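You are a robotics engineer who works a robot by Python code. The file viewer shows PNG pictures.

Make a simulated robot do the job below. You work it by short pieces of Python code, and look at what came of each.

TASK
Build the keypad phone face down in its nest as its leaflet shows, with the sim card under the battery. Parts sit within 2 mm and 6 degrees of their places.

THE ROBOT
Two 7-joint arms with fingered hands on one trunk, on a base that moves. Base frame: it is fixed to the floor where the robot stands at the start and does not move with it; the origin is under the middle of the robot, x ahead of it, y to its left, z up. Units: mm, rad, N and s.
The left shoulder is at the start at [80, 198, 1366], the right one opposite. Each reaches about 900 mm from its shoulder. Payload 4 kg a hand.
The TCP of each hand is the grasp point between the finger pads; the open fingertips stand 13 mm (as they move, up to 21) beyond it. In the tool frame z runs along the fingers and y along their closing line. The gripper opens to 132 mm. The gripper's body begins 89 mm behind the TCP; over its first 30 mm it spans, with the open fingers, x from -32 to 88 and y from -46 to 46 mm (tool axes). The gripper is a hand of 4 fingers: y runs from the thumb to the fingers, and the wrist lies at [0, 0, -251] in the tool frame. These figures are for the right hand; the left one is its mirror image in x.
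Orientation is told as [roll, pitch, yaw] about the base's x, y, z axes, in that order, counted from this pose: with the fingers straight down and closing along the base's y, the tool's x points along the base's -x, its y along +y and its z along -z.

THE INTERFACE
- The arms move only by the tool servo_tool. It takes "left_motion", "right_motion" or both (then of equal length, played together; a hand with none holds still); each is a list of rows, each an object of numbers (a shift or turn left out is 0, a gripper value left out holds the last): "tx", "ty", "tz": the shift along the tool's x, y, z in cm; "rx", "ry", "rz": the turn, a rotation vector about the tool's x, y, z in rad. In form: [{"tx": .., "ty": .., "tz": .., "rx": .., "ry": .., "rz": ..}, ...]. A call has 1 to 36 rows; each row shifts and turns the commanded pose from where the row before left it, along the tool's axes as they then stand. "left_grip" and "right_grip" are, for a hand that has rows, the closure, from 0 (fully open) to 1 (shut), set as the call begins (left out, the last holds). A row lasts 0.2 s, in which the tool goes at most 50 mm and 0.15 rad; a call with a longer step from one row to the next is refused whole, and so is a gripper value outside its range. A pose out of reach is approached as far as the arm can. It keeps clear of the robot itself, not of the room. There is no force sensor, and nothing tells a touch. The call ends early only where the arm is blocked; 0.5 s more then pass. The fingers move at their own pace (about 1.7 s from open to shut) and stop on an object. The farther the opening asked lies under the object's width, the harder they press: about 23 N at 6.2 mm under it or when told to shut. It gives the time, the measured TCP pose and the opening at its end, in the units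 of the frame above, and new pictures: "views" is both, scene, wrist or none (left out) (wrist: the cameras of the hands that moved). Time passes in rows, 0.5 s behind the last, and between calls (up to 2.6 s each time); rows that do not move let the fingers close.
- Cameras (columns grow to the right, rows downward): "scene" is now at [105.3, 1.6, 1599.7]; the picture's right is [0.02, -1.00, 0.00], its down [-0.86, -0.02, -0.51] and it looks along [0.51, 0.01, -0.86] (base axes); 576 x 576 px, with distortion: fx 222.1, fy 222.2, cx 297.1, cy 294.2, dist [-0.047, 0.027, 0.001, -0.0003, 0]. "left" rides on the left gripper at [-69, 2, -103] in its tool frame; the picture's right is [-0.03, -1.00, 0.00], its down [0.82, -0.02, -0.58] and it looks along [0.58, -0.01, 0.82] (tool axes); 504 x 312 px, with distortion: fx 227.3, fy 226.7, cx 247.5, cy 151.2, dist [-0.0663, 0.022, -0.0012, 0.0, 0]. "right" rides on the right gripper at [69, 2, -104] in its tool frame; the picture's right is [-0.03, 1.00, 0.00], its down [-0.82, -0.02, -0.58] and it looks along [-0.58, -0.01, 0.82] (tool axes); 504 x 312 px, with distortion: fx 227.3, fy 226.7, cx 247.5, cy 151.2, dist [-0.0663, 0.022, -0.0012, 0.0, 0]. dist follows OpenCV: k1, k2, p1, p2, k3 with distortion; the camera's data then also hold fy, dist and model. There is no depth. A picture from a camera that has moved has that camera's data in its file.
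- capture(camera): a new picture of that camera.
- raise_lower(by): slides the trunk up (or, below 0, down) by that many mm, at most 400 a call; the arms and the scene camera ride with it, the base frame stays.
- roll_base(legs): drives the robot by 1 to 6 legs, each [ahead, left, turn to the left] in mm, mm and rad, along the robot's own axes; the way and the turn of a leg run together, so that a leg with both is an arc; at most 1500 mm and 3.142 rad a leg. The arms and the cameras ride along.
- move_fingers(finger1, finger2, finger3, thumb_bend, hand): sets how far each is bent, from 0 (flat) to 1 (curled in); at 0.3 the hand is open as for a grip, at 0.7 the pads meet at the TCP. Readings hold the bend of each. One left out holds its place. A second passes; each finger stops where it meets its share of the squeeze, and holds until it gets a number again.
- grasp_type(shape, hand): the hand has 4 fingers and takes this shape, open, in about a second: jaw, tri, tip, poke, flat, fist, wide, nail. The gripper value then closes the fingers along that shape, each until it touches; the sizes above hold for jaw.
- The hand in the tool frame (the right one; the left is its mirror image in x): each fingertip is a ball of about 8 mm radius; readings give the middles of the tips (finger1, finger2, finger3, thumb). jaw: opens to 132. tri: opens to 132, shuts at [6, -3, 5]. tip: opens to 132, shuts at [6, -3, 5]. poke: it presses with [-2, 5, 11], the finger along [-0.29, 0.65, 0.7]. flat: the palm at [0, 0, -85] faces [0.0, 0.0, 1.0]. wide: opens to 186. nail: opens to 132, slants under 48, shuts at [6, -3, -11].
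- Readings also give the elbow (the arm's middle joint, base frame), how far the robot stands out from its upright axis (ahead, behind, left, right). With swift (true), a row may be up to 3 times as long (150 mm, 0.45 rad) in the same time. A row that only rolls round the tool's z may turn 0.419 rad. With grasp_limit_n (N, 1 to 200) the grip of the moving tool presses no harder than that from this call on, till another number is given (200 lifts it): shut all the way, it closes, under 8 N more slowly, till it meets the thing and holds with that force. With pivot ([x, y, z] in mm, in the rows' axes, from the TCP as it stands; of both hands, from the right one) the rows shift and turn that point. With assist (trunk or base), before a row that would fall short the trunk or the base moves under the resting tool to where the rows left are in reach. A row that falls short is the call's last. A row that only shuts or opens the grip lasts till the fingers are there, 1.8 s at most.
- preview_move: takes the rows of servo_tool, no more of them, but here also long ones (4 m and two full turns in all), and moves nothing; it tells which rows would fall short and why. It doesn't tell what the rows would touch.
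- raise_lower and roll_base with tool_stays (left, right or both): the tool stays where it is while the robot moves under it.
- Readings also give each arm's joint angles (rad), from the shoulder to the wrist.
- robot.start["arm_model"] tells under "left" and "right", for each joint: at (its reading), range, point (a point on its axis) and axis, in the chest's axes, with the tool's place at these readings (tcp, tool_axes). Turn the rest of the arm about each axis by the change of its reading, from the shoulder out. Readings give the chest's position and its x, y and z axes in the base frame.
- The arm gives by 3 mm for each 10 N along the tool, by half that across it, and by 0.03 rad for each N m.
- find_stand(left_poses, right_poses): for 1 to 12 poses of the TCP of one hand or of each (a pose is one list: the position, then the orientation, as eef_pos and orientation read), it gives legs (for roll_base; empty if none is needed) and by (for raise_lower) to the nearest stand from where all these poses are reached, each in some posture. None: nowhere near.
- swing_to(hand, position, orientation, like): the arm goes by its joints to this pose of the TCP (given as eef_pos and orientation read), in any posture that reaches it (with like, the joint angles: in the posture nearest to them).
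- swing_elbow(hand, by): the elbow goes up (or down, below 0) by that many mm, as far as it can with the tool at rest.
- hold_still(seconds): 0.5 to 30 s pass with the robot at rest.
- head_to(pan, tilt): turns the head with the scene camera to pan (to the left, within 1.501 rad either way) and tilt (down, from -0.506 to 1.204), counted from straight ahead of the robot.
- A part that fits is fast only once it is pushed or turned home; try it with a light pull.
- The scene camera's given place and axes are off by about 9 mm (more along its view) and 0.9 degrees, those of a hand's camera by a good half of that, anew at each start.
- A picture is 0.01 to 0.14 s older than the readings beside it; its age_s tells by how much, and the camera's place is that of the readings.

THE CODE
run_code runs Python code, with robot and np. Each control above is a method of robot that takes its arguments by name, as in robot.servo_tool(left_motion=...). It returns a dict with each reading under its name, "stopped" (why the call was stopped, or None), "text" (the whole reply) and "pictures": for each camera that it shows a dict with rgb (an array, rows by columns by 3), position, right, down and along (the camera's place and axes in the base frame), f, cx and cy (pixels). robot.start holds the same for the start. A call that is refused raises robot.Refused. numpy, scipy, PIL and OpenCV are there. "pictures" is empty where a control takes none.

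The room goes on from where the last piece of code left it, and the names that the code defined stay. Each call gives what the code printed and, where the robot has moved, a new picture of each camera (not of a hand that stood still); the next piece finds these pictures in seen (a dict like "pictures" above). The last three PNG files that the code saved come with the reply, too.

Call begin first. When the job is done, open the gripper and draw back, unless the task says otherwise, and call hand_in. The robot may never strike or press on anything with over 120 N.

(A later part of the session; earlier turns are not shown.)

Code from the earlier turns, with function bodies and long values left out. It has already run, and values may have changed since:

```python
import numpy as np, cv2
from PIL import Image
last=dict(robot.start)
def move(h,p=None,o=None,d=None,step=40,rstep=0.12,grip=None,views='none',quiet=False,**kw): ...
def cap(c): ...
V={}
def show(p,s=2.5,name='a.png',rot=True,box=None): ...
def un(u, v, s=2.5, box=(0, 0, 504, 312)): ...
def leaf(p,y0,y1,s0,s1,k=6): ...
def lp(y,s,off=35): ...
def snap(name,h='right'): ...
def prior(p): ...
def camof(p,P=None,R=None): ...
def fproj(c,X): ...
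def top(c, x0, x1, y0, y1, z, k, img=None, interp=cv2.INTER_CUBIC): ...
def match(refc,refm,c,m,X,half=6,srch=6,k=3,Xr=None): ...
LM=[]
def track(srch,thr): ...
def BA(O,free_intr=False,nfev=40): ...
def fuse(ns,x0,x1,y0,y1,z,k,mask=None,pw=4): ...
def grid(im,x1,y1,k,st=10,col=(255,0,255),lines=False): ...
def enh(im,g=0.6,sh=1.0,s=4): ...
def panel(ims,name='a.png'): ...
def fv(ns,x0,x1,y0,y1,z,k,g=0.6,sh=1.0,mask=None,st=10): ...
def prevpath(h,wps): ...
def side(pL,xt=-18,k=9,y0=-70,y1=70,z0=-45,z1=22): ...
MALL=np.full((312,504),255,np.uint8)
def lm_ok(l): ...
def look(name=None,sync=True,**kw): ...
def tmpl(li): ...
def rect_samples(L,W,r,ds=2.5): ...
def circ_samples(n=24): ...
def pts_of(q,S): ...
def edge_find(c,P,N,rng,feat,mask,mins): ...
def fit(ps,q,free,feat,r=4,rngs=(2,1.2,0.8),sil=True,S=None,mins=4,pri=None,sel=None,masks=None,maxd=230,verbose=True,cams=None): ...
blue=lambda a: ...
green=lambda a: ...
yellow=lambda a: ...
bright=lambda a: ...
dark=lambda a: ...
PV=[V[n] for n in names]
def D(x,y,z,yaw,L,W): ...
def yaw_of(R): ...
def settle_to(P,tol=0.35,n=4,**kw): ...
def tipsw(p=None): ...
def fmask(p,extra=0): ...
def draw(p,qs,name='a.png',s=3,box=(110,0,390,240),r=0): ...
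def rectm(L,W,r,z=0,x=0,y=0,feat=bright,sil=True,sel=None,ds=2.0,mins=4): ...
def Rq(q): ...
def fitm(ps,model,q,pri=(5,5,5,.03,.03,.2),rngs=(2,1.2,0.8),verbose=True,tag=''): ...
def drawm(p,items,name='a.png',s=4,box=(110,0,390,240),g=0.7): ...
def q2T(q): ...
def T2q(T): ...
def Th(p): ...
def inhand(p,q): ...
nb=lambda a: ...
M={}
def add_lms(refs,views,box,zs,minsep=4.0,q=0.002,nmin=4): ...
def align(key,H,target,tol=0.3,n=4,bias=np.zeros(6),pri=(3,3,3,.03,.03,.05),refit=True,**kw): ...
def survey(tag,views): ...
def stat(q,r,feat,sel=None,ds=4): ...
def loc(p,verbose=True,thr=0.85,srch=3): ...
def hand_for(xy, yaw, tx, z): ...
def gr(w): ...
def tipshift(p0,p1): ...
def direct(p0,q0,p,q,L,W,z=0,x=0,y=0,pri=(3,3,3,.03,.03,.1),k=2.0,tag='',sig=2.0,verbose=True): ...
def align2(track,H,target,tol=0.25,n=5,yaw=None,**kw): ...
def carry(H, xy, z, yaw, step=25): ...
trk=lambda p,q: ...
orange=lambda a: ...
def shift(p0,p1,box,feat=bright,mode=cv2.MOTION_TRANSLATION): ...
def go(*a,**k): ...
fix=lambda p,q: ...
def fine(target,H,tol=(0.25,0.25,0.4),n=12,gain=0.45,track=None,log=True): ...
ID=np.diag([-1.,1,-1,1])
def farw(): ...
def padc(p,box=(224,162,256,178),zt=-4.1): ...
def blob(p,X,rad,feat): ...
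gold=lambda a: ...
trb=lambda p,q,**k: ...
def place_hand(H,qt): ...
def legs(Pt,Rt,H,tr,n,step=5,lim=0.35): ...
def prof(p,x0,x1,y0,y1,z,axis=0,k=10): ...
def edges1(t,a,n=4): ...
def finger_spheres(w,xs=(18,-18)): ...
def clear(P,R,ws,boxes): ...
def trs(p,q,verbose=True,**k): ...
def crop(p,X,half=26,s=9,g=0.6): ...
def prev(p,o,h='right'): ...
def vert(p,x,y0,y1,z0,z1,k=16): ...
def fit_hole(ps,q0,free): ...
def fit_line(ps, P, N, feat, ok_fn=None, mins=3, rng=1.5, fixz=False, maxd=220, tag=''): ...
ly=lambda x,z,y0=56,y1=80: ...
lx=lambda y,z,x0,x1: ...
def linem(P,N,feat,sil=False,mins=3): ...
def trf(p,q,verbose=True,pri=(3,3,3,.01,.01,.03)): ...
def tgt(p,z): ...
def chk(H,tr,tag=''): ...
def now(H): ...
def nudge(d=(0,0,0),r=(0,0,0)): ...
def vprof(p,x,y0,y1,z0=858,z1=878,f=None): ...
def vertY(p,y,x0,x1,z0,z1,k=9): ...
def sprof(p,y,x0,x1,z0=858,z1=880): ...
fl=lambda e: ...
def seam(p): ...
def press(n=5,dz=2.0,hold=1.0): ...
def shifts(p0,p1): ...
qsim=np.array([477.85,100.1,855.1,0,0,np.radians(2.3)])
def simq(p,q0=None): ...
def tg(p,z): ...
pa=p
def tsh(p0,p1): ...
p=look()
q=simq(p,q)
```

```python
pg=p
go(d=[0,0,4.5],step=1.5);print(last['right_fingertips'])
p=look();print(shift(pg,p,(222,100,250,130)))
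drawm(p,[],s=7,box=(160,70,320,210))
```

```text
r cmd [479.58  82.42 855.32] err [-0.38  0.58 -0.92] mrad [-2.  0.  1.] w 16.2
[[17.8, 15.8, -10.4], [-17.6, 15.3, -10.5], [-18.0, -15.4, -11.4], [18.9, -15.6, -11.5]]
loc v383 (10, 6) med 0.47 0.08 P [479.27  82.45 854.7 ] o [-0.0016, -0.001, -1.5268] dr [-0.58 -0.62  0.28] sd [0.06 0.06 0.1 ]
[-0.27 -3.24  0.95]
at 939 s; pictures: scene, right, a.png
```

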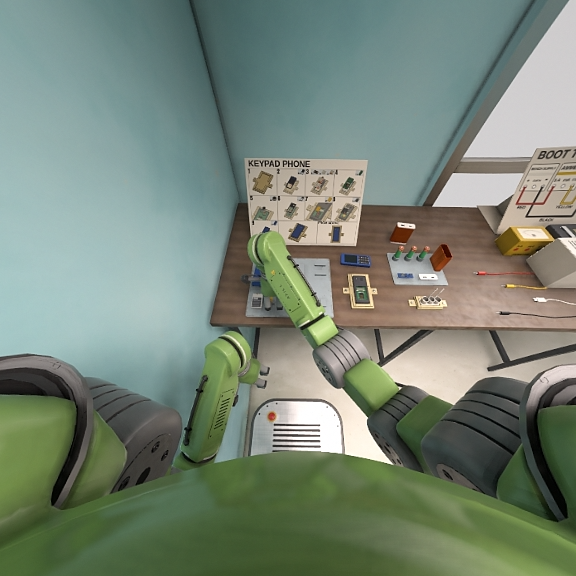

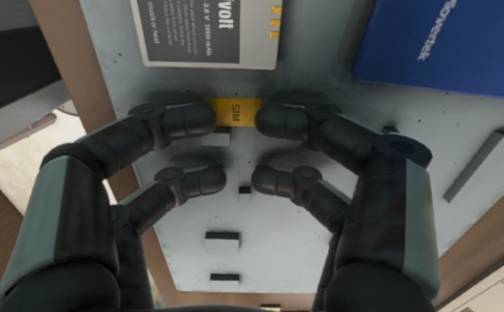

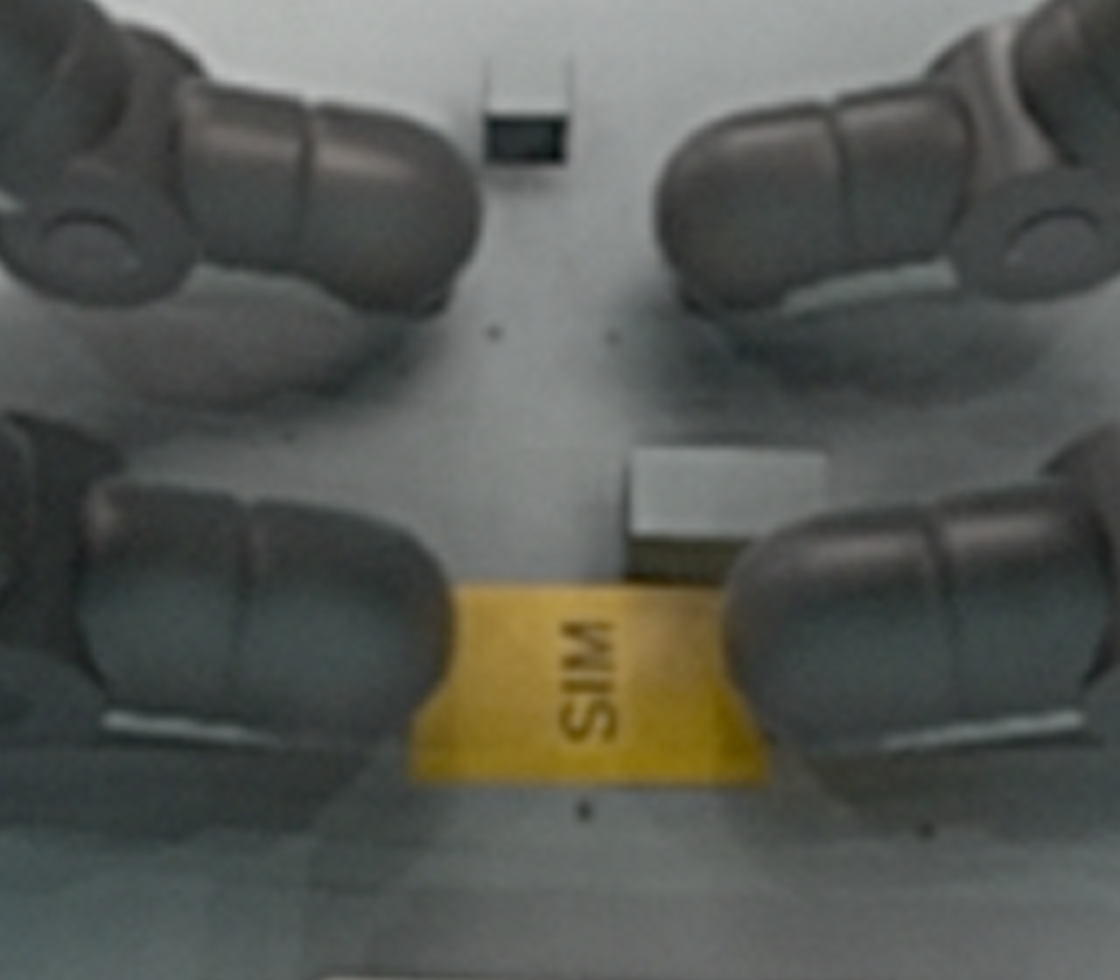

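```python
go(d=[0,0,0],grip=gr(28),pad=6,grasp_limit_n=200,quiet=True)
p=look();q=simq(p);print(q,inhand(p,q)[:3,3]);pa=p
go(tg(p,852.2)+[-0.3,0,0],step=1.5,quiet=True);p=look()
go(d=[0,0,-2.5],step=1,quiet=True);p=look(sync=False);tsh(pa,p);q=simq(p);print(inhand(p,q)[:3,3],last['right_fingertips'])
go(d=[0,0,0],grip=1.0,pad=8,grasp_limit_n=5);print(last['right_fingertips'])
p=look(sync=False);pg=p
drawm(p,[],s=7,box=(160,70,320,210))
```

```text
loc v384 (14, 7) med 0.50 0.08 P [479.29  82.48 854.68] o [-0.0015, -0.0009, -1.527] dr [-0.56 -0.6   0.26] sd [0.05 0.05 0.1 ]
[477.89 100.17 855.1   -0.     0.     0.02] [17.73 -0.63 -0.44]
loc v385 (13, 7) med 0.57 0.07 P [478.05  82.82 852.32] o [-0.0008, -0.0009, -1.5268] dr [ 0.09 -0.27 -0.4 ] sd [0.05 0.06 0.1 ]
loc v386 (13, 7) med 0.56 0.05 P [478.6   82.41 851.11] o [-0.0011, -0.0006, -1.5272] dr [-0.07  0.31  0.35] sd [0.05 0.06 0.1 ]
[('thumb', [-0.44, 0.14, 0.94]), ('f1', [0.26, 0.05, 0.99]), ('f3', [-0.17, 0.3, 0.99]), ('f2', [-0.23, 0.06, 0.99])]
[17.71  0.02 -4.01] [[18.7, 23.0, -11.5], [-18.4, 23.0, -10.9], [-18.0, -22.6, -11.1], [18.1, -22.8, -11.3]]
r cmd [478.05  82.82 849.82] err [ 1.25 -0.72  1.48] mrad [-0. -2.  1.] w 0.0
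[[17.8, 6.4, -11.1], [-17.7, 6.4, -9.6], [-17.9, -6.6, -10.2], [17.2, -6.8, -10.1]]
loc v387 (8, 4) med 0.57 0.09 P [478.68  82.2  851.64] o [0.0001, -0.0002, -1.5273] dr [-0.3  -0.28 -0.3 ] sd [0.06 0.06 0.11]
at 947 s; pictures: scene, right, a.png
```

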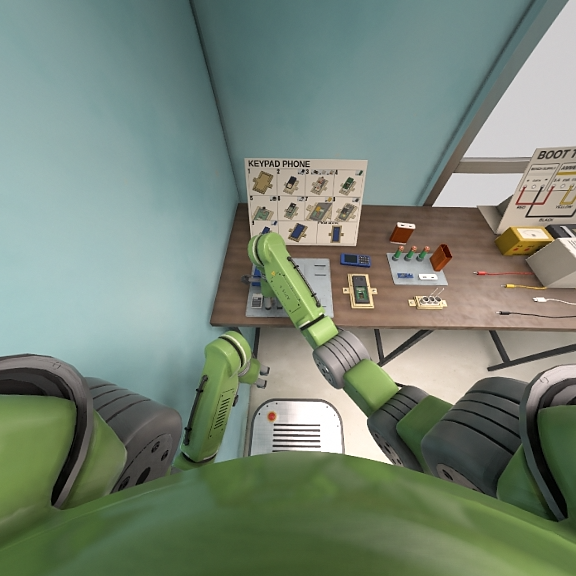

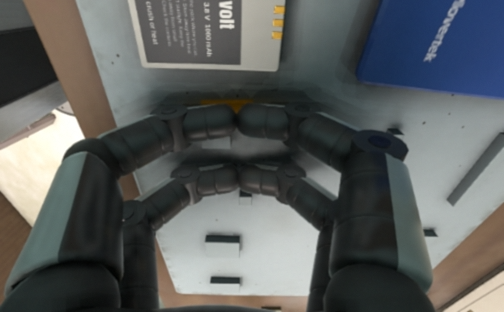

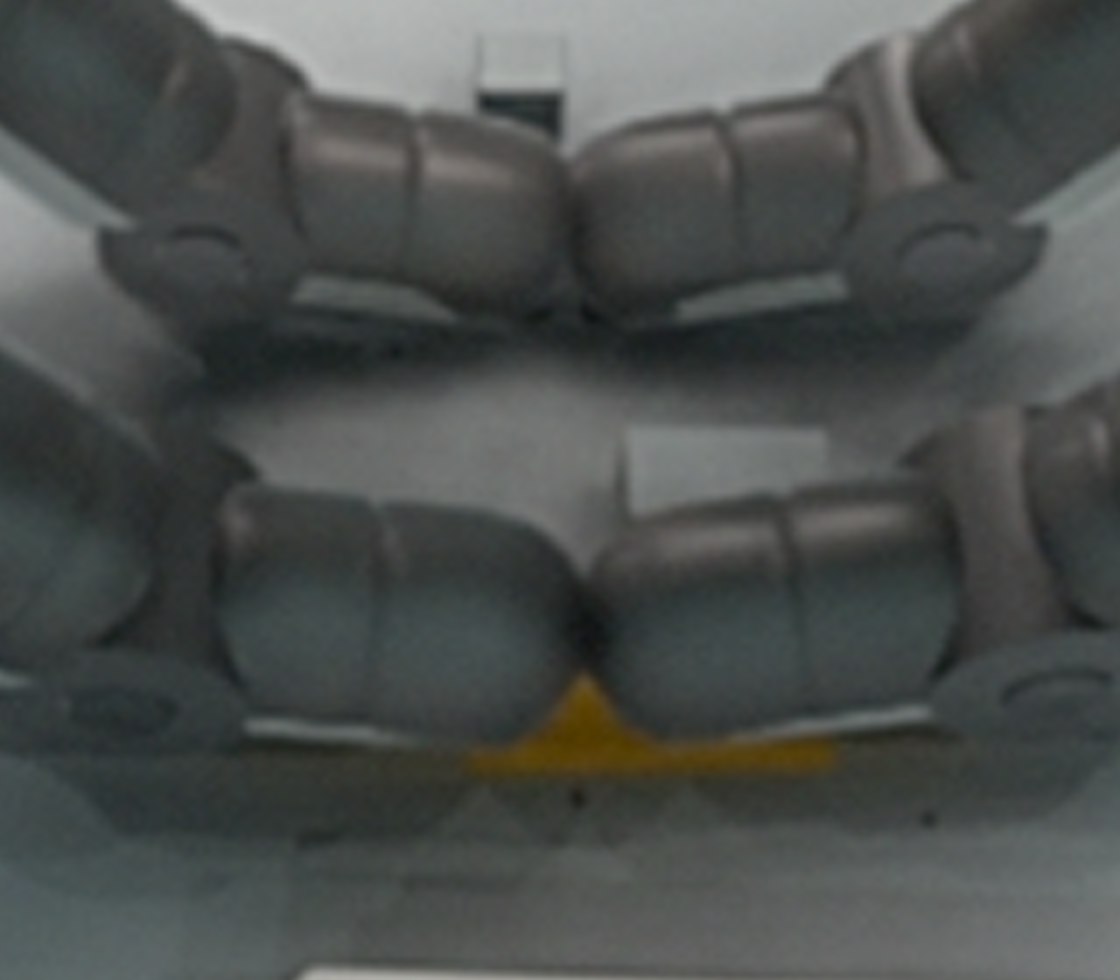

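```python
go(d=[0,0,12],step=3,quiet=True)
go(d=[0,0,0],grip=gr(28),pad=6,grasp_limit_n=200,quiet=True)
p=look();q=fitm([p],M['sim'],qsim+[-4.5,0,0,0,0,0],pri=(3,3,.01,.001,.001,.1),tag='sim');qsim=q.copy()
for n in['Ln0.65','Ln0.87','Lt0.65','Lt0.87','L0','fnail0.85']:
    pp=V[n];print(n,pp.get('hand'),pp['position'],pp['along'],pp.get('tp'),pp.get('shape'))
Image.fromarray(np.vstack([np.hstack([V[n]['rgb'] for n in r]) for r in(['Ln0.65','Ln0.87'],['Lt0.87','fnail0.85'])])).save('a.png')
```

```text
loc v388 (10, 7) med 0.47 0.07 P [478.39  82.46 861.87] o [-0.0012, -0.0011, -1.5269] dr [ 0.11 -0.42  0.4 ] sd [0.06 0.06 0.11]
sim [473.73 100.48 855.1   -0.02   0.     3.35] sd [0.04 0.03 0.01 0.06 0.06 0.28] n 39 med 0.11
Ln0.65 left [ 383.6   27.2 1024.4] [ 0.77 -0.62 -0.16] [ 479.   -49.3 1002. ] wide
Ln0.87 left [ 383.7   27.2 1024.4] [ 0.77 -0.62 -0.16] [ 479.1  -49.3 1002. ] wide
Lt0.65 left [ 383.7   27.2 1024.4] [ 0.77 -0.62 -0.16] [ 479.1  -49.3 1002. ] wide
Lt0.87 left [ 383.7   27.2 1024.4] [ 0.77 -0.62 -0.16] [ 479.1  -49.3 1002. ] wide
L0 left [ 383.6   27.2 1024.4] [ 0.77 -0.62 -0.16] [ 478.5  -49.7 1001. ] wide
fnail0.85 right [ 451.8  -90.3 1030.5] [ 0.58 -0.01 -0.82] [522.3 -91.  926.8] nail
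at 951 s; pictures: scene, right, a.png
```

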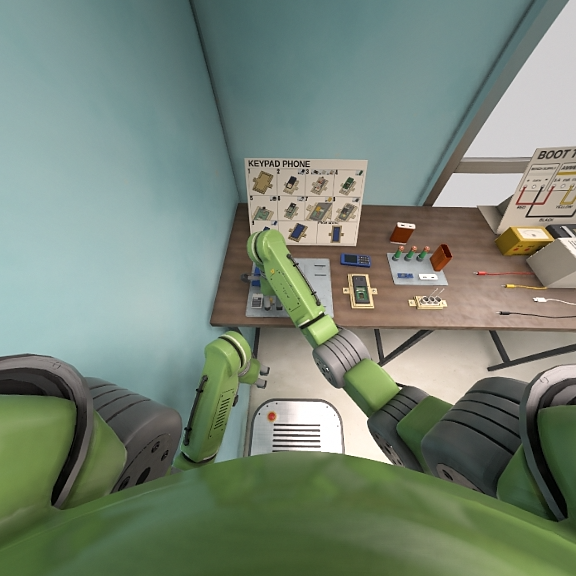

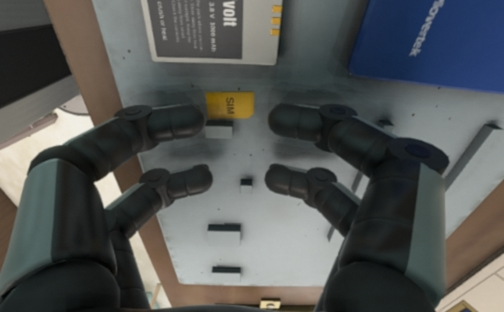

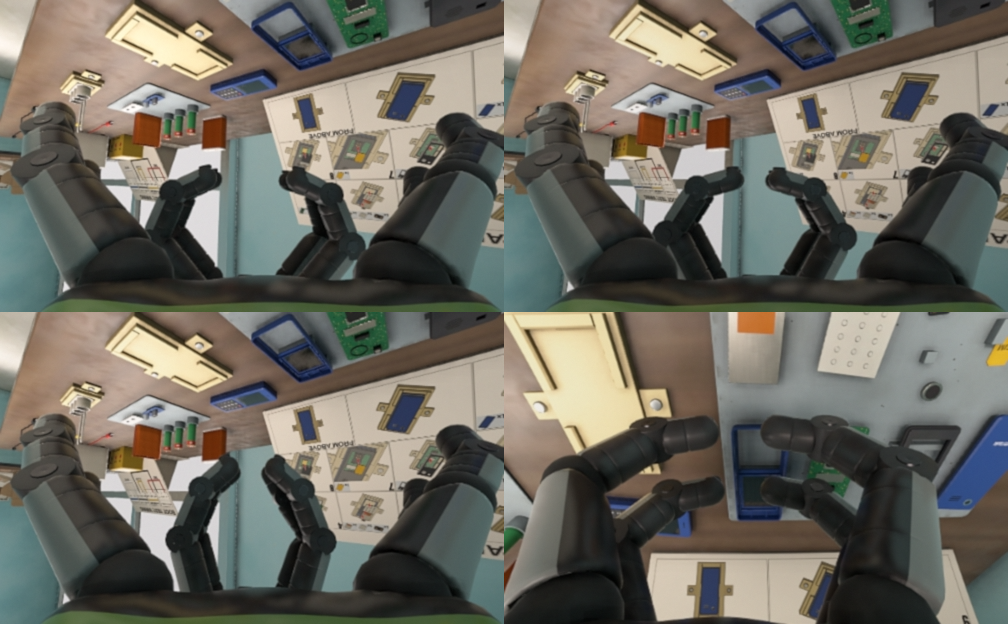

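```python
def big(n,box,s=8): return np.array(Image.fromarray(enh(V[n]['rgb'],0.55,0.7,1.5)).crop(box).resize(((box[2]-box[0])*s,(box[3]-box[1])*s),Image.LANCZOS).rotate(180))
Image.fromarray(np.vstack([big('Ln0.65',(180,158,320,200)),big('Ln0.87',(180,158,320,200)),big('Lt0.87',(180,135,320,177))])).save('a.png')
```

```text
at 951 s; pictures: a.png
```

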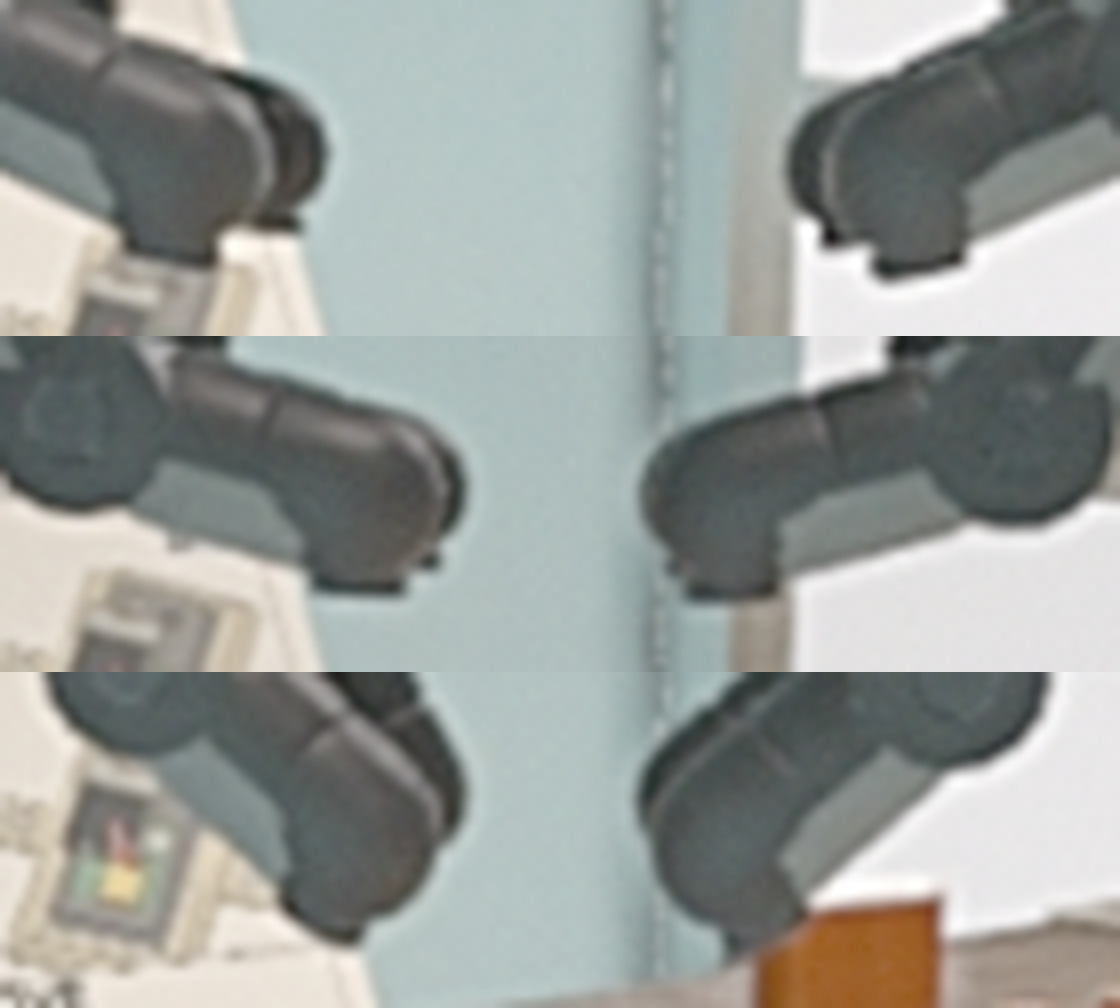

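```python
p,_,_=fine(lambda p:tg(p,855)+[-0.3,0,0],ID,tol=(.5,.5,.8),n=4);pa=p
z=p['est'][0][2];go(d=[0,0,851.2-z],step=1,quiet=True);p=look();tsh(pa,p);q=simq(p);print(inhand(p,q)[:3,3])
go(d=[0,0,0],grip=gr(18.3),pad=10,grasp_limit_n=1);print(last['right_fingertips'])
pg=look();a=drawm(pg,[],s=5,box=(160,85,320,165),name=None)
go(d=[0,0,5],step=5);print(last['right_fingertips'])
p=look();print(shift(pg,p,(222,100,250,130)))
b=drawm(p,[],s=5,box=(160,85,320,165),name=None);Image.fromarray(np.vstack([a,b])).save('a.png')
```

```text
0 err [-3.8   0.25 -6.88]  29.0
1 err [-0.94  0.66 -1.19] cmd [-3.23  0.   -5.85] got [-2.8  -0.47 -5.69] 29.0
2 err [-0.87 -0.02 -0.57] cmd [-0.42  0.3  -0.54] got [-0.12  0.66 -0.62] 29.0
3 err [-0.87 -0.03 -0.54] cmd [-0.39  0.   -0.26] got [ 0.   -0.01 -0.03] 29.0
part [475.47  82.62 855.54] [ -0.1   -0.06 -87.48] hand [475.47  82.62 855.54] nlm (11, 8)
loc v393 (11, 7) med 0.37 0.05 P [475.08  82.24 851.39] o [-0.0014, -0.0008, -1.5264] dr [-0.2  -0.26  0.19] sd [0.05 0.05 0.1 ]
[('thumb', [-0.39, 0.18, 0.92]), ('f1', [0.21, 0.03, 0.98]), ('f3', [-0.34, -0.13, 0.98]), ('f2', [-0.17, -0.24, 0.99])]
[18.09 -0.62 -3.72]
r cmd [475.08  82.24 851.39] err [-0.18  0.66 -0.79] mrad [-0. -0.  0.] w 28.2
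[[18.4, 21.3, -11.4], [-18.1, 20.9, -11.4], [-17.7, -20.8, -10.8], [18.1, -21.2, -10.6]]
loc v394 (11, 7) med 0.38 0.04 P [475.1   82.19 851.31] o [-0.0013, -0.0008, -1.5264] dr [-0.23 -0.25  0.11] sd [0.05 0.05 0.09]
r cmd [475.1   82.19 856.31] err [-0.7   1.21 -0.51] mrad [-0. -0.  0.] w 23.5
[[18.0, 19.0, -11.2], [-17.4, 18.9, -11.1], [-19.0, -18.9, -11.0], [18.4, -21.2, -10.9]]
loc v395 (12, 7) med 0.38 0.04 P [474.78  82.49 855.88] o [-0.0012, -0.0004, -1.527] dr [ 0.27 -0.33  0.13] sd [0.05 0.05 0.1 ]
[ 0.97 -3.87  0.95]
at 966 s; pictures: scene, right, a.png
```

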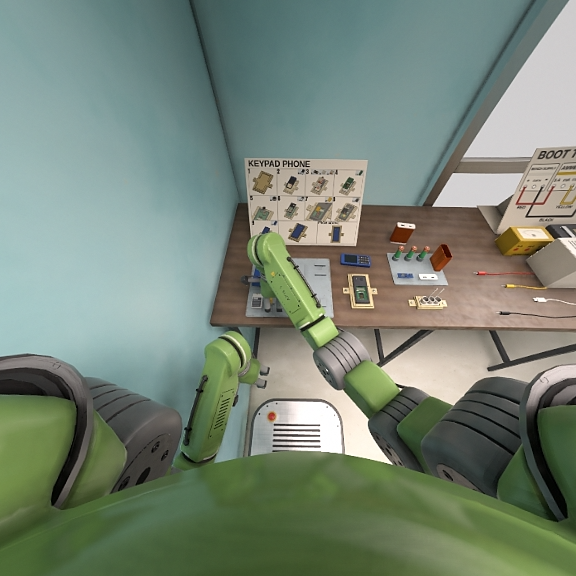

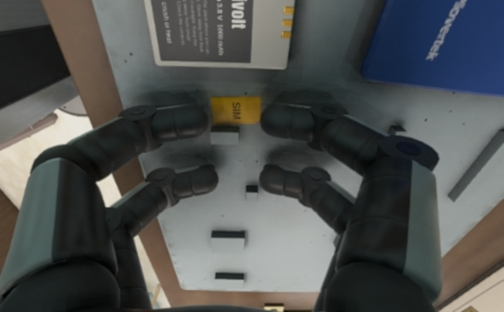

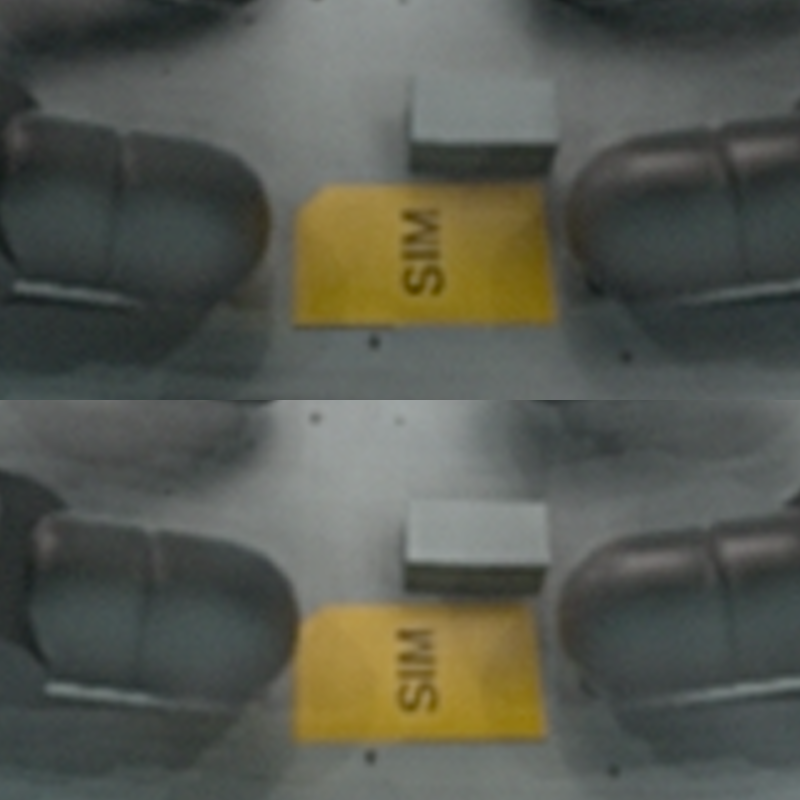

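```python
def try_pick(w,lim,z,pre=26,lift=5,step=5):
    go(d=[0,0,0],grip=gr(pre),pad=5,grasp_limit_n=200,quiet=True)
    p=look(verbose=False);pa=p;z0=p['est'][0][2];t=tg(p,z);t[2]=z0;go(t+[-0.3,0,0],quiet=True)
    p=look(verbose=False);go(d=[0,0,z-p['est'][0][2]],step=1,quiet=True);p=look();tsh(pa,p);q=simq(p);print(inhand(p,q)[:3,3])
    go(d=[0,0,0],grip=gr(w),pad=8,grasp_limit_n=lim);print(last['right_fingertips'])
    pg=look();a=drawm(pg,[],s=5,box=(160,85,320,165),name=None)
    go(d=[0,0,lift],step=step);print(last['right_fingertips'])
    p=look();print(shift(pg,p,(226,104,246,128)))
    b=drawm(p,[],s=5,box=(160,85,320,165),name=None);Image.fromarray(np.vstack([a,b])).save('a.png');return pg,p
pg,p=try_pick(17.3,8,851.2)
```

```text
loc v398 (11, 6) med 0.48 0.08 P [474.64  82.5  851.66] o [-0.0015, -0.0005, -1.527] dr [ 0.41 -0.11  0.51] sd [0.05 0.05 0.1 ]
[('thumb', [-0.52, 0.2, 0.91]), ('f1', [-0.03, 0.05, 0.98]), ('f3', [-0.24, -0.17, 0.98]), ('f2', [-0.23, -0.26, 0.99])]
[18.01 -0.21 -3.45]
r cmd [474.64  82.5  851.66] err [-0.44  0.2  -0.26] mrad [ 2. -2.  1.] w 18.3
[[18.2, 17.2, -12.3], [-18.0, 17.1, -10.8], [-17.8, -17.2, -10.7], [18.0, -16.2, -10.8]]
loc v399 (10, 5) med 0.38 0.08 P [474.7   82.51 851.9 ] o [-0.0005, 0.0007, -1.5272] dr [ 0.36 -0.11  0.44] sd [0.06 0.05 0.1 ]
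r cmd [474.7   82.51 856.9 ] err [-0.6   2.29 -0.9 ] mrad [-2.  0.  1.] w 18.0
[[18.2, 17.3, -10.2], [-18.0, 17.1, -10.8], [-17.8, -17.2, -10.7], [18.0, -16.2, -10.8]]
loc v400 (11, 6) med 0.46 0.07 P [474.62  83.2  856.22] o [-0.0015, 0.0001, -1.527] dr [ 0.23 -0.99  0.14] sd [0.05 0.05 0.11]
[ 0.81 -3.12  0.94]
at 974 s; pictures: scene, right, a.png
```

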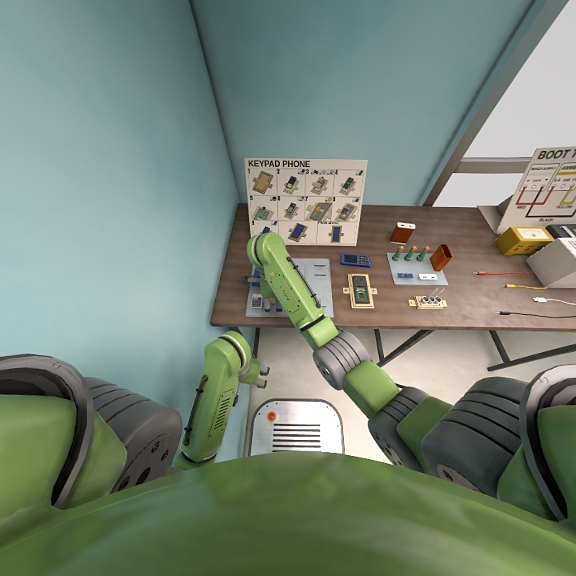

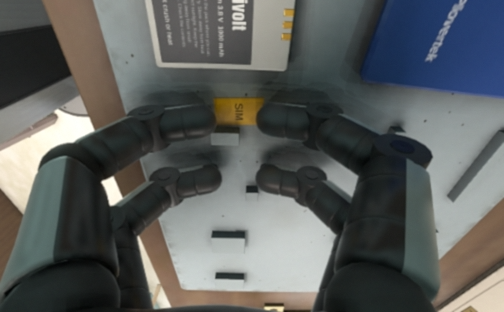

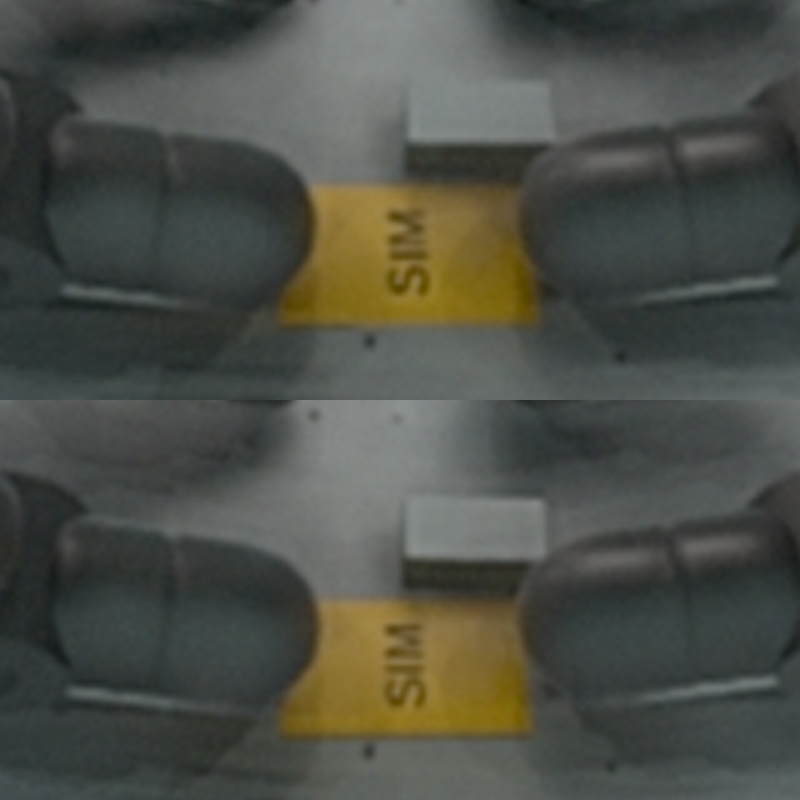

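```python
go(d=[0,0,0],grip=gr(26),pad=5,grasp_limit_n=200,quiet=True)
p=look();qsim=simq(p);print(qsim)
Z=np.array([l['X'] for l in LM if lm_ok(l)]);off=Z[((Z[:,0]<412)|(Z[:,1]<-116)|(Z[:,0]>664))&(Z[:,2]<855)];print(len(off),np.percentile(off[:,2],[10,25,50,75,90]))
on=Z[(Z[:,0]>416)&(Z[:,1]>-110)&(Z[:,0]<660)&(Z[:,2]<856)];print(len(on),np.percentile(on[:,2],[10,25,50,75,90]))
pv=[V[n] if isinstance(n,str) else n for n in PV]
print([(p['name'],np.round(camof(p)['position'])) for p in pv if camof(p)['position'][0]<440])
panel([fv([p['name'] for p in pv if camof(p)['position'][0]<450],370,510,20,185,854.4,5)])
```

```text
loc v401 (13, 8) med 0.51 0.06 P [474.61  83.19 856.23] o [-0.0014, 0.0001, -1.5271] dr [ 0.21 -1.    0.16] sd [0.05 0.05 0.1 ]
[474.65 100.59 855.1   -0.     0.     0.04]
2 [854.94 854.95 854.96 854.98 854.99]
16 [854.46 854.56 854.9  855.06 855.12]
[('c0', array([ 422.,   85., 1015.])), ('e6', array([ 405.,  -55., 1008.])), ('e7', array([ 394.,   35., 1010.]))]
at 977 s; pictures: scene, right, a.png
```

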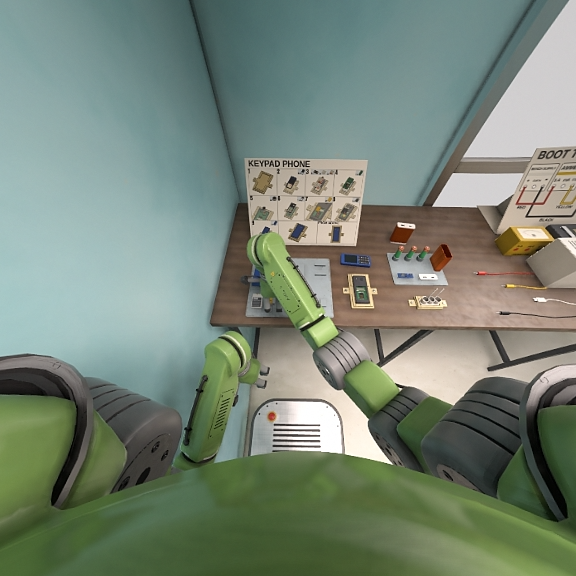

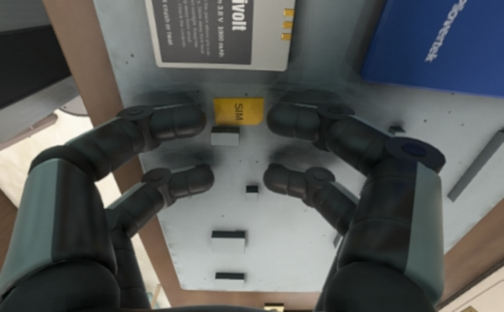

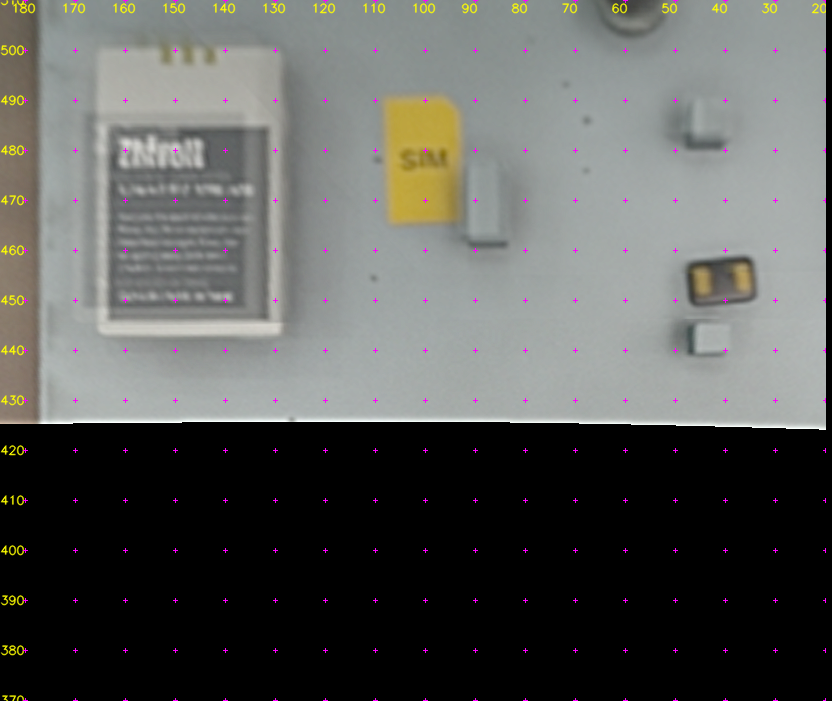

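```python
a=fv([p['name']],370,510,20,185,854.45,4,mask=MALL)
b=crop(V['fal0'],[450,-112.6,854],35,8,0.6)
panel([a,b])
t,g=prof(p,375,430,125,160,854.45);print(fl(edges1(t,np.log(g.mean(1)+1)*100,4)))
pp=V['fal0'];t,g=prof(pp,440,500,-122,-104,854.45,axis=1);print(camof(pp)['position'],fl(edges1(t,np.log(g.mean(1)+1)*100,5)));print(np.round(g[::4].mean(1)),t[::4][[0,-1]])
```

```text
[(415.0, -48), (393.8, -74), (392.7, 7), (375.3, -12)]
[ 368.75 -194.46  934.26] [(-108.8, -2), (-111.4, 8), (-113.3, -35), (-116.0, -22), (-118.4, 9)]
[130. 130. 130. 129. 129. 129. 128. 127. 127. 126. 125. 124. 123. 122. 121. 120. 120. 120. 123. 127. 129. 126. 117. 103.  90.  80.  74.  70.  65.
  60.  55.  51.  48.  46.  46.  47.  49.  51.  52.  53.  54.  55.  56.  57.  57.  58.] [-104. -122.]
at 977 s; pictures: a.png
```

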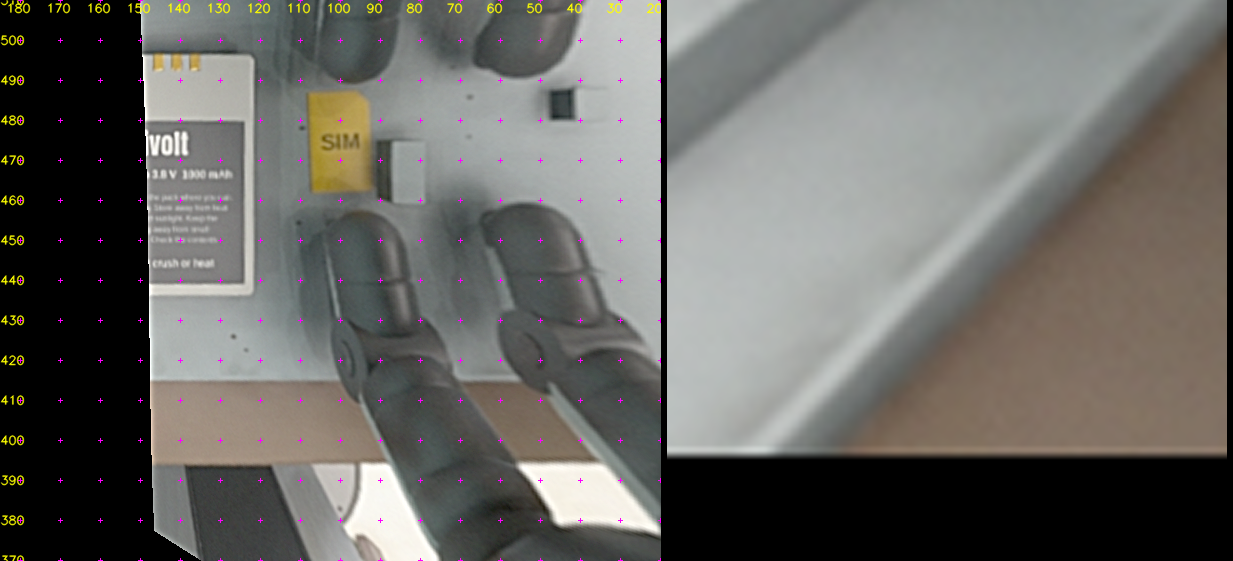

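```python
go(d=[0,0,0],grip=gr(22.5),pad=4,quiet=True,grasp_limit_n=200);print(last['right_fingertips'])
p=look(verbose=False);t=tg(p,0);t[2]=p['est'][0][2];go(t+[-0.3,0.5,0],quiet=True)
p=look(verbose=False);go(d=[0,0,850.7-p['est'][0][2]],step=1,quiet=True);p=look(sync=False);print(inhand(p,simq(p))[:3,3],last['right_fingertips'])
def simin(p,Hs):
    q=T2q(Th(p)@Hs);q[2]=855.1;q[3:5]=0;q=fitm([p],M['sim'],q,pri=(3,3,.01,.001,.001,.1),rngs=(2.5,1.5,.9),verbose=False);return q
Hs=inhand(p,simq(p))
go(d=[-15,0,0],step=2,quiet=True);p=look(sync=False);q=simin(p,Hs);print(q,np.degrees(q[5]),inhand(p,q)[:3,3],last['right_fingertips'])
drawm(p,[(M['sim'],q)],s=7,box=(160,70,320,210))
```

```text
[[17.6, 20.4, -9.7], [-17.9, 20.4, -11.2], [-18.1, -20.1, -10.9], [18.0, -19.9, -9.4]]
loc v404 (10, 7) med 0.54 0.04 P [475.63  83.06 851.02] o [0.0003, 0.0002, -1.5272] dr [ 0.05 -0.94  0.2 ] sd [0.05 0.06 0.1 ]
[17.42 -0.21 -4.08] [[18.4, 19.8, -11.1], [-17.9, 20.4, -11.2], [-18.1, -20.1, -10.9], [17.9, -20.0, -10.0]]
loc v405 (9, 9) med 0.33 0.08 P [460.98  83.29 851.38] o [0.0028, -0.0, -1.5274] dr [-0.03 -0.59 -0.2 ] sd [0.05 0.06 0.11]
[460.03 100.04 855.1   -0.     0.     0.05] 2.5787638069681247 [16.77 -0.21 -3.72] [[18.4, 19.8, -11.1], [-17.9, 20.4, -11.2], [-18.1, -19.2, -11.5], [17.9, -20.0, -10.0]]
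at 984 s; pictures: scene, right, a.png
```

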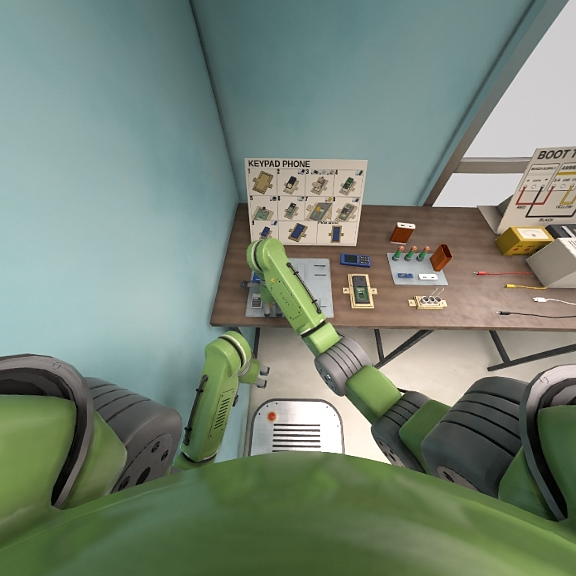

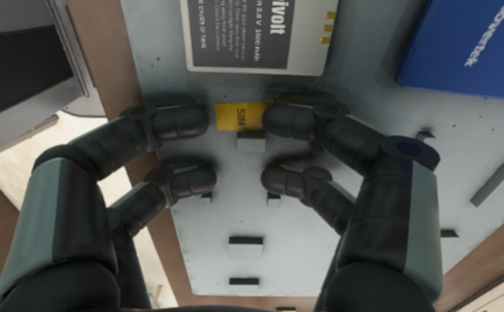

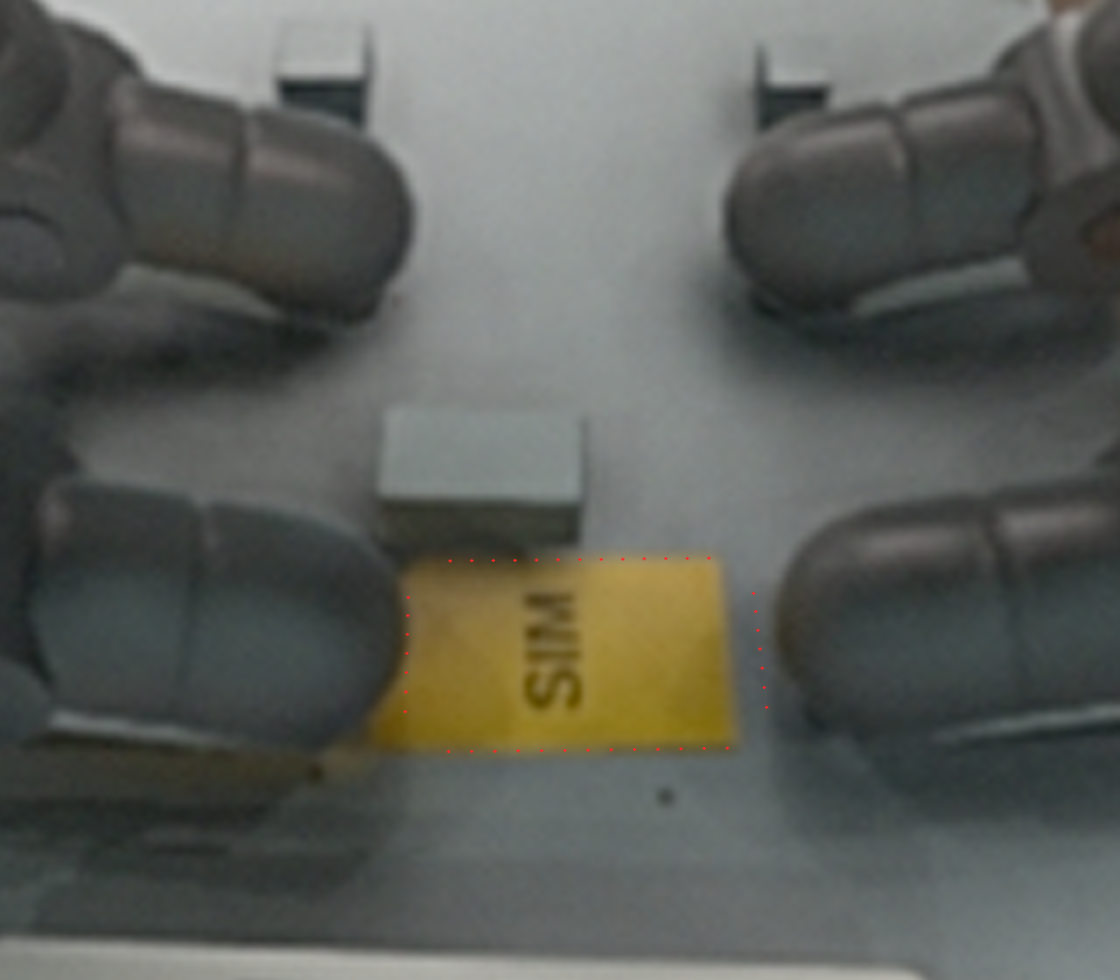

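```python
q[0]+=2.3;q=fitm([p],M['sim'],q,pri=(3,3,.01,.001,.001,.1),rngs=(1.5,.9),tag='sim');Hs=inhand(p,q)
for dx in(-18,-16):
    go(d=[dx,0,0],step=2,quiet=True);p=look(sync=False);q=simin(p,Hs);Hs=inhand(p,q);print(q[:3],np.degrees(q[5]),Hs[:3,3],last['right_fingertips'])
drawm(p,[(M['sim'],q)],s=7,box=(160,70,320,210))
```

```text
sim [462.41 100.14 855.1   -0.05   0.     2.42] sd [0.12 0.03 0.01 0.06 0.06 0.3 ] n 26 med 0.10
loc v406 (7, 10) med 0.39 0.08 P [442.11  82.82 851.16] o [-0.001, 0.0006, -1.5284] dr [-0.29 -0.29 -0.2 ] sd [0.05 0.07 0.16]
[443.58  99.22 855.1 ] 2.124424470167303 [16.33  2.16 -3.93] [[18.4, 19.8, -11.1], [-17.9, 20.4, -11.2], [-18.0, -20.3, -11.2], [18.4, -18.8, -11.4]]
loc v407 (5, 12) med 0.05 0.05 P [426.6   83.51 850.95] o [0.002, 0.001, -1.5282] dr [-0.21  0.33 -0.35] sd [0.05 0.07 0.16]
[428.28  98.69 855.1 ] 1.83705743921362 [15.09  2.33 -4.13] [[17.8, 19.8, -9.9], [-17.9, 20.4, -11.2], [-17.6, -19.8, -11.6], [19.3, -20.5, -11.4]]
at 989 s; pictures: scene, right, a.png
```

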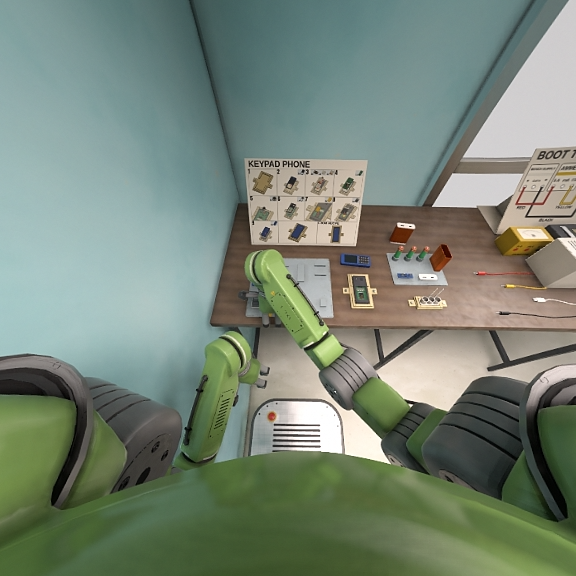

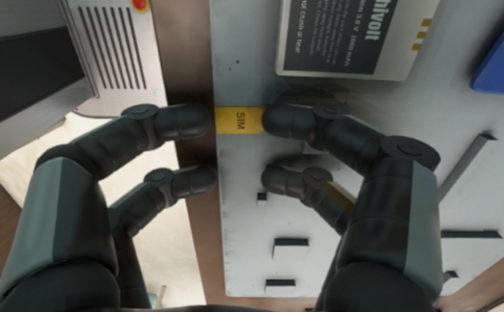

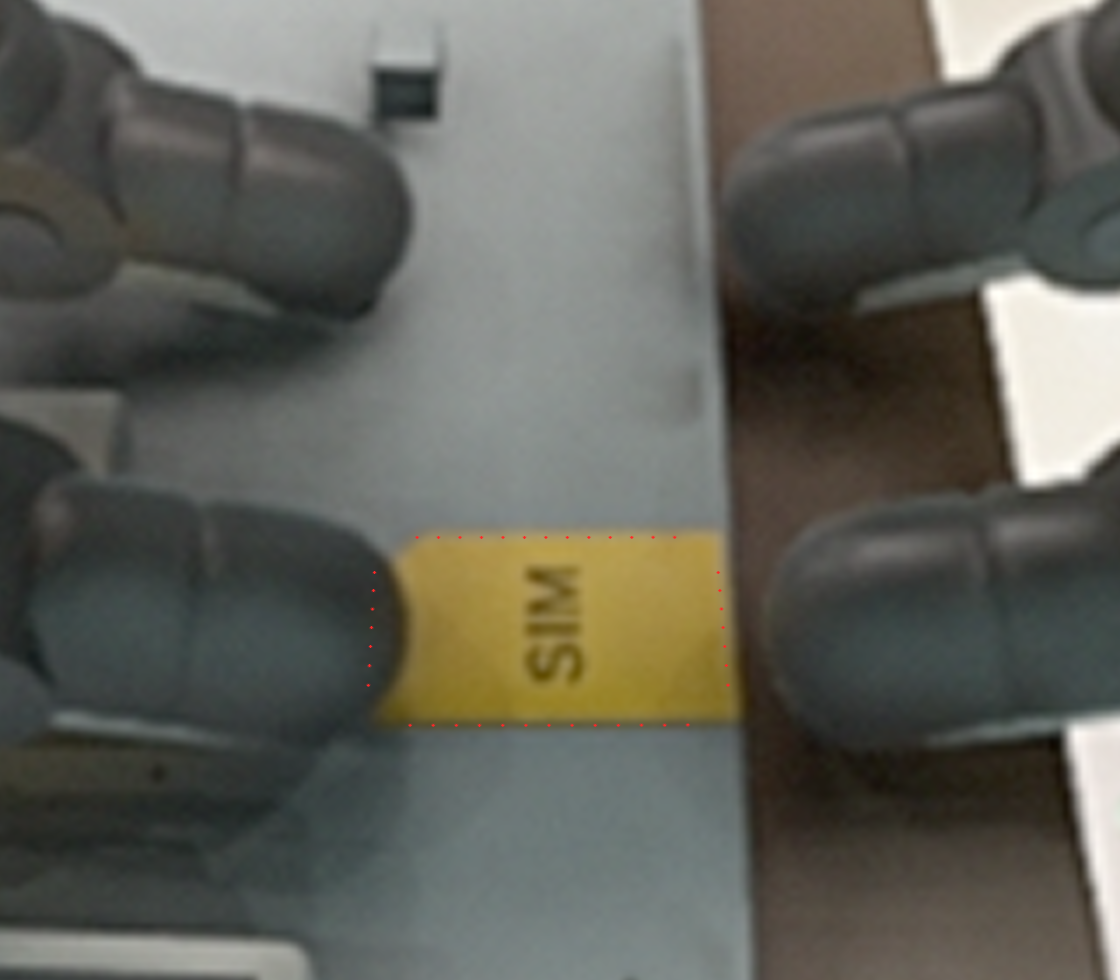

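```python
go(d=[1.5,0,0],step=1.5,quiet=True);go(d=[0,-2.6,0],step=1.5,quiet=True)
go(d=[-7.5,0,0],step=1.5,quiet=True);p=look(sync=False)
q0=q.copy();q0[0]=421.8
def simx(p,q0): 
    q=fitm([p],M['sim'],q0,pri=(3,3,.01,.001,.001,.1),rngs=(2,1.2,.9),tag='sim');return q
q=simx(p,q0);print(inhand(p,q)[:3,3])
t,g=prof(p,395,440,q[1]-5,q[1]+5,855.1);print('sim',fl(edges1(t,np.log(g.mean(1)+1)*100,3)))
t,g=prof(p,400,430,112,135,854.45);print('mat',fl(edges1(t,np.log(g.mean(1)+1)*100,2)))
drawm(p,[(M['sim'],q)],s=7,box=(160,70,320,210))
```

```text
loc v408 (9, 13) med 0.27 0.04 P [420.85  81.17 851.54] o [0.0004, 0.0019, -1.5286] dr [-0.22 -0.46 -0.17] sd [0.05 0.06 0.14]
sim [421.21  98.22 855.1   -0.05   0.     3.9 ] sd [0.07 0.04 0.01 0.06 0.06 0.37] n 29 med 0.16
[17.03  1.08 -3.53]
sim [(432.8, 67), (424.0, -41), (409.4, -102)]
mat [(414.8, -81), (413.9, 10)]
at 994 s; pictures: scene, right, a.png
```

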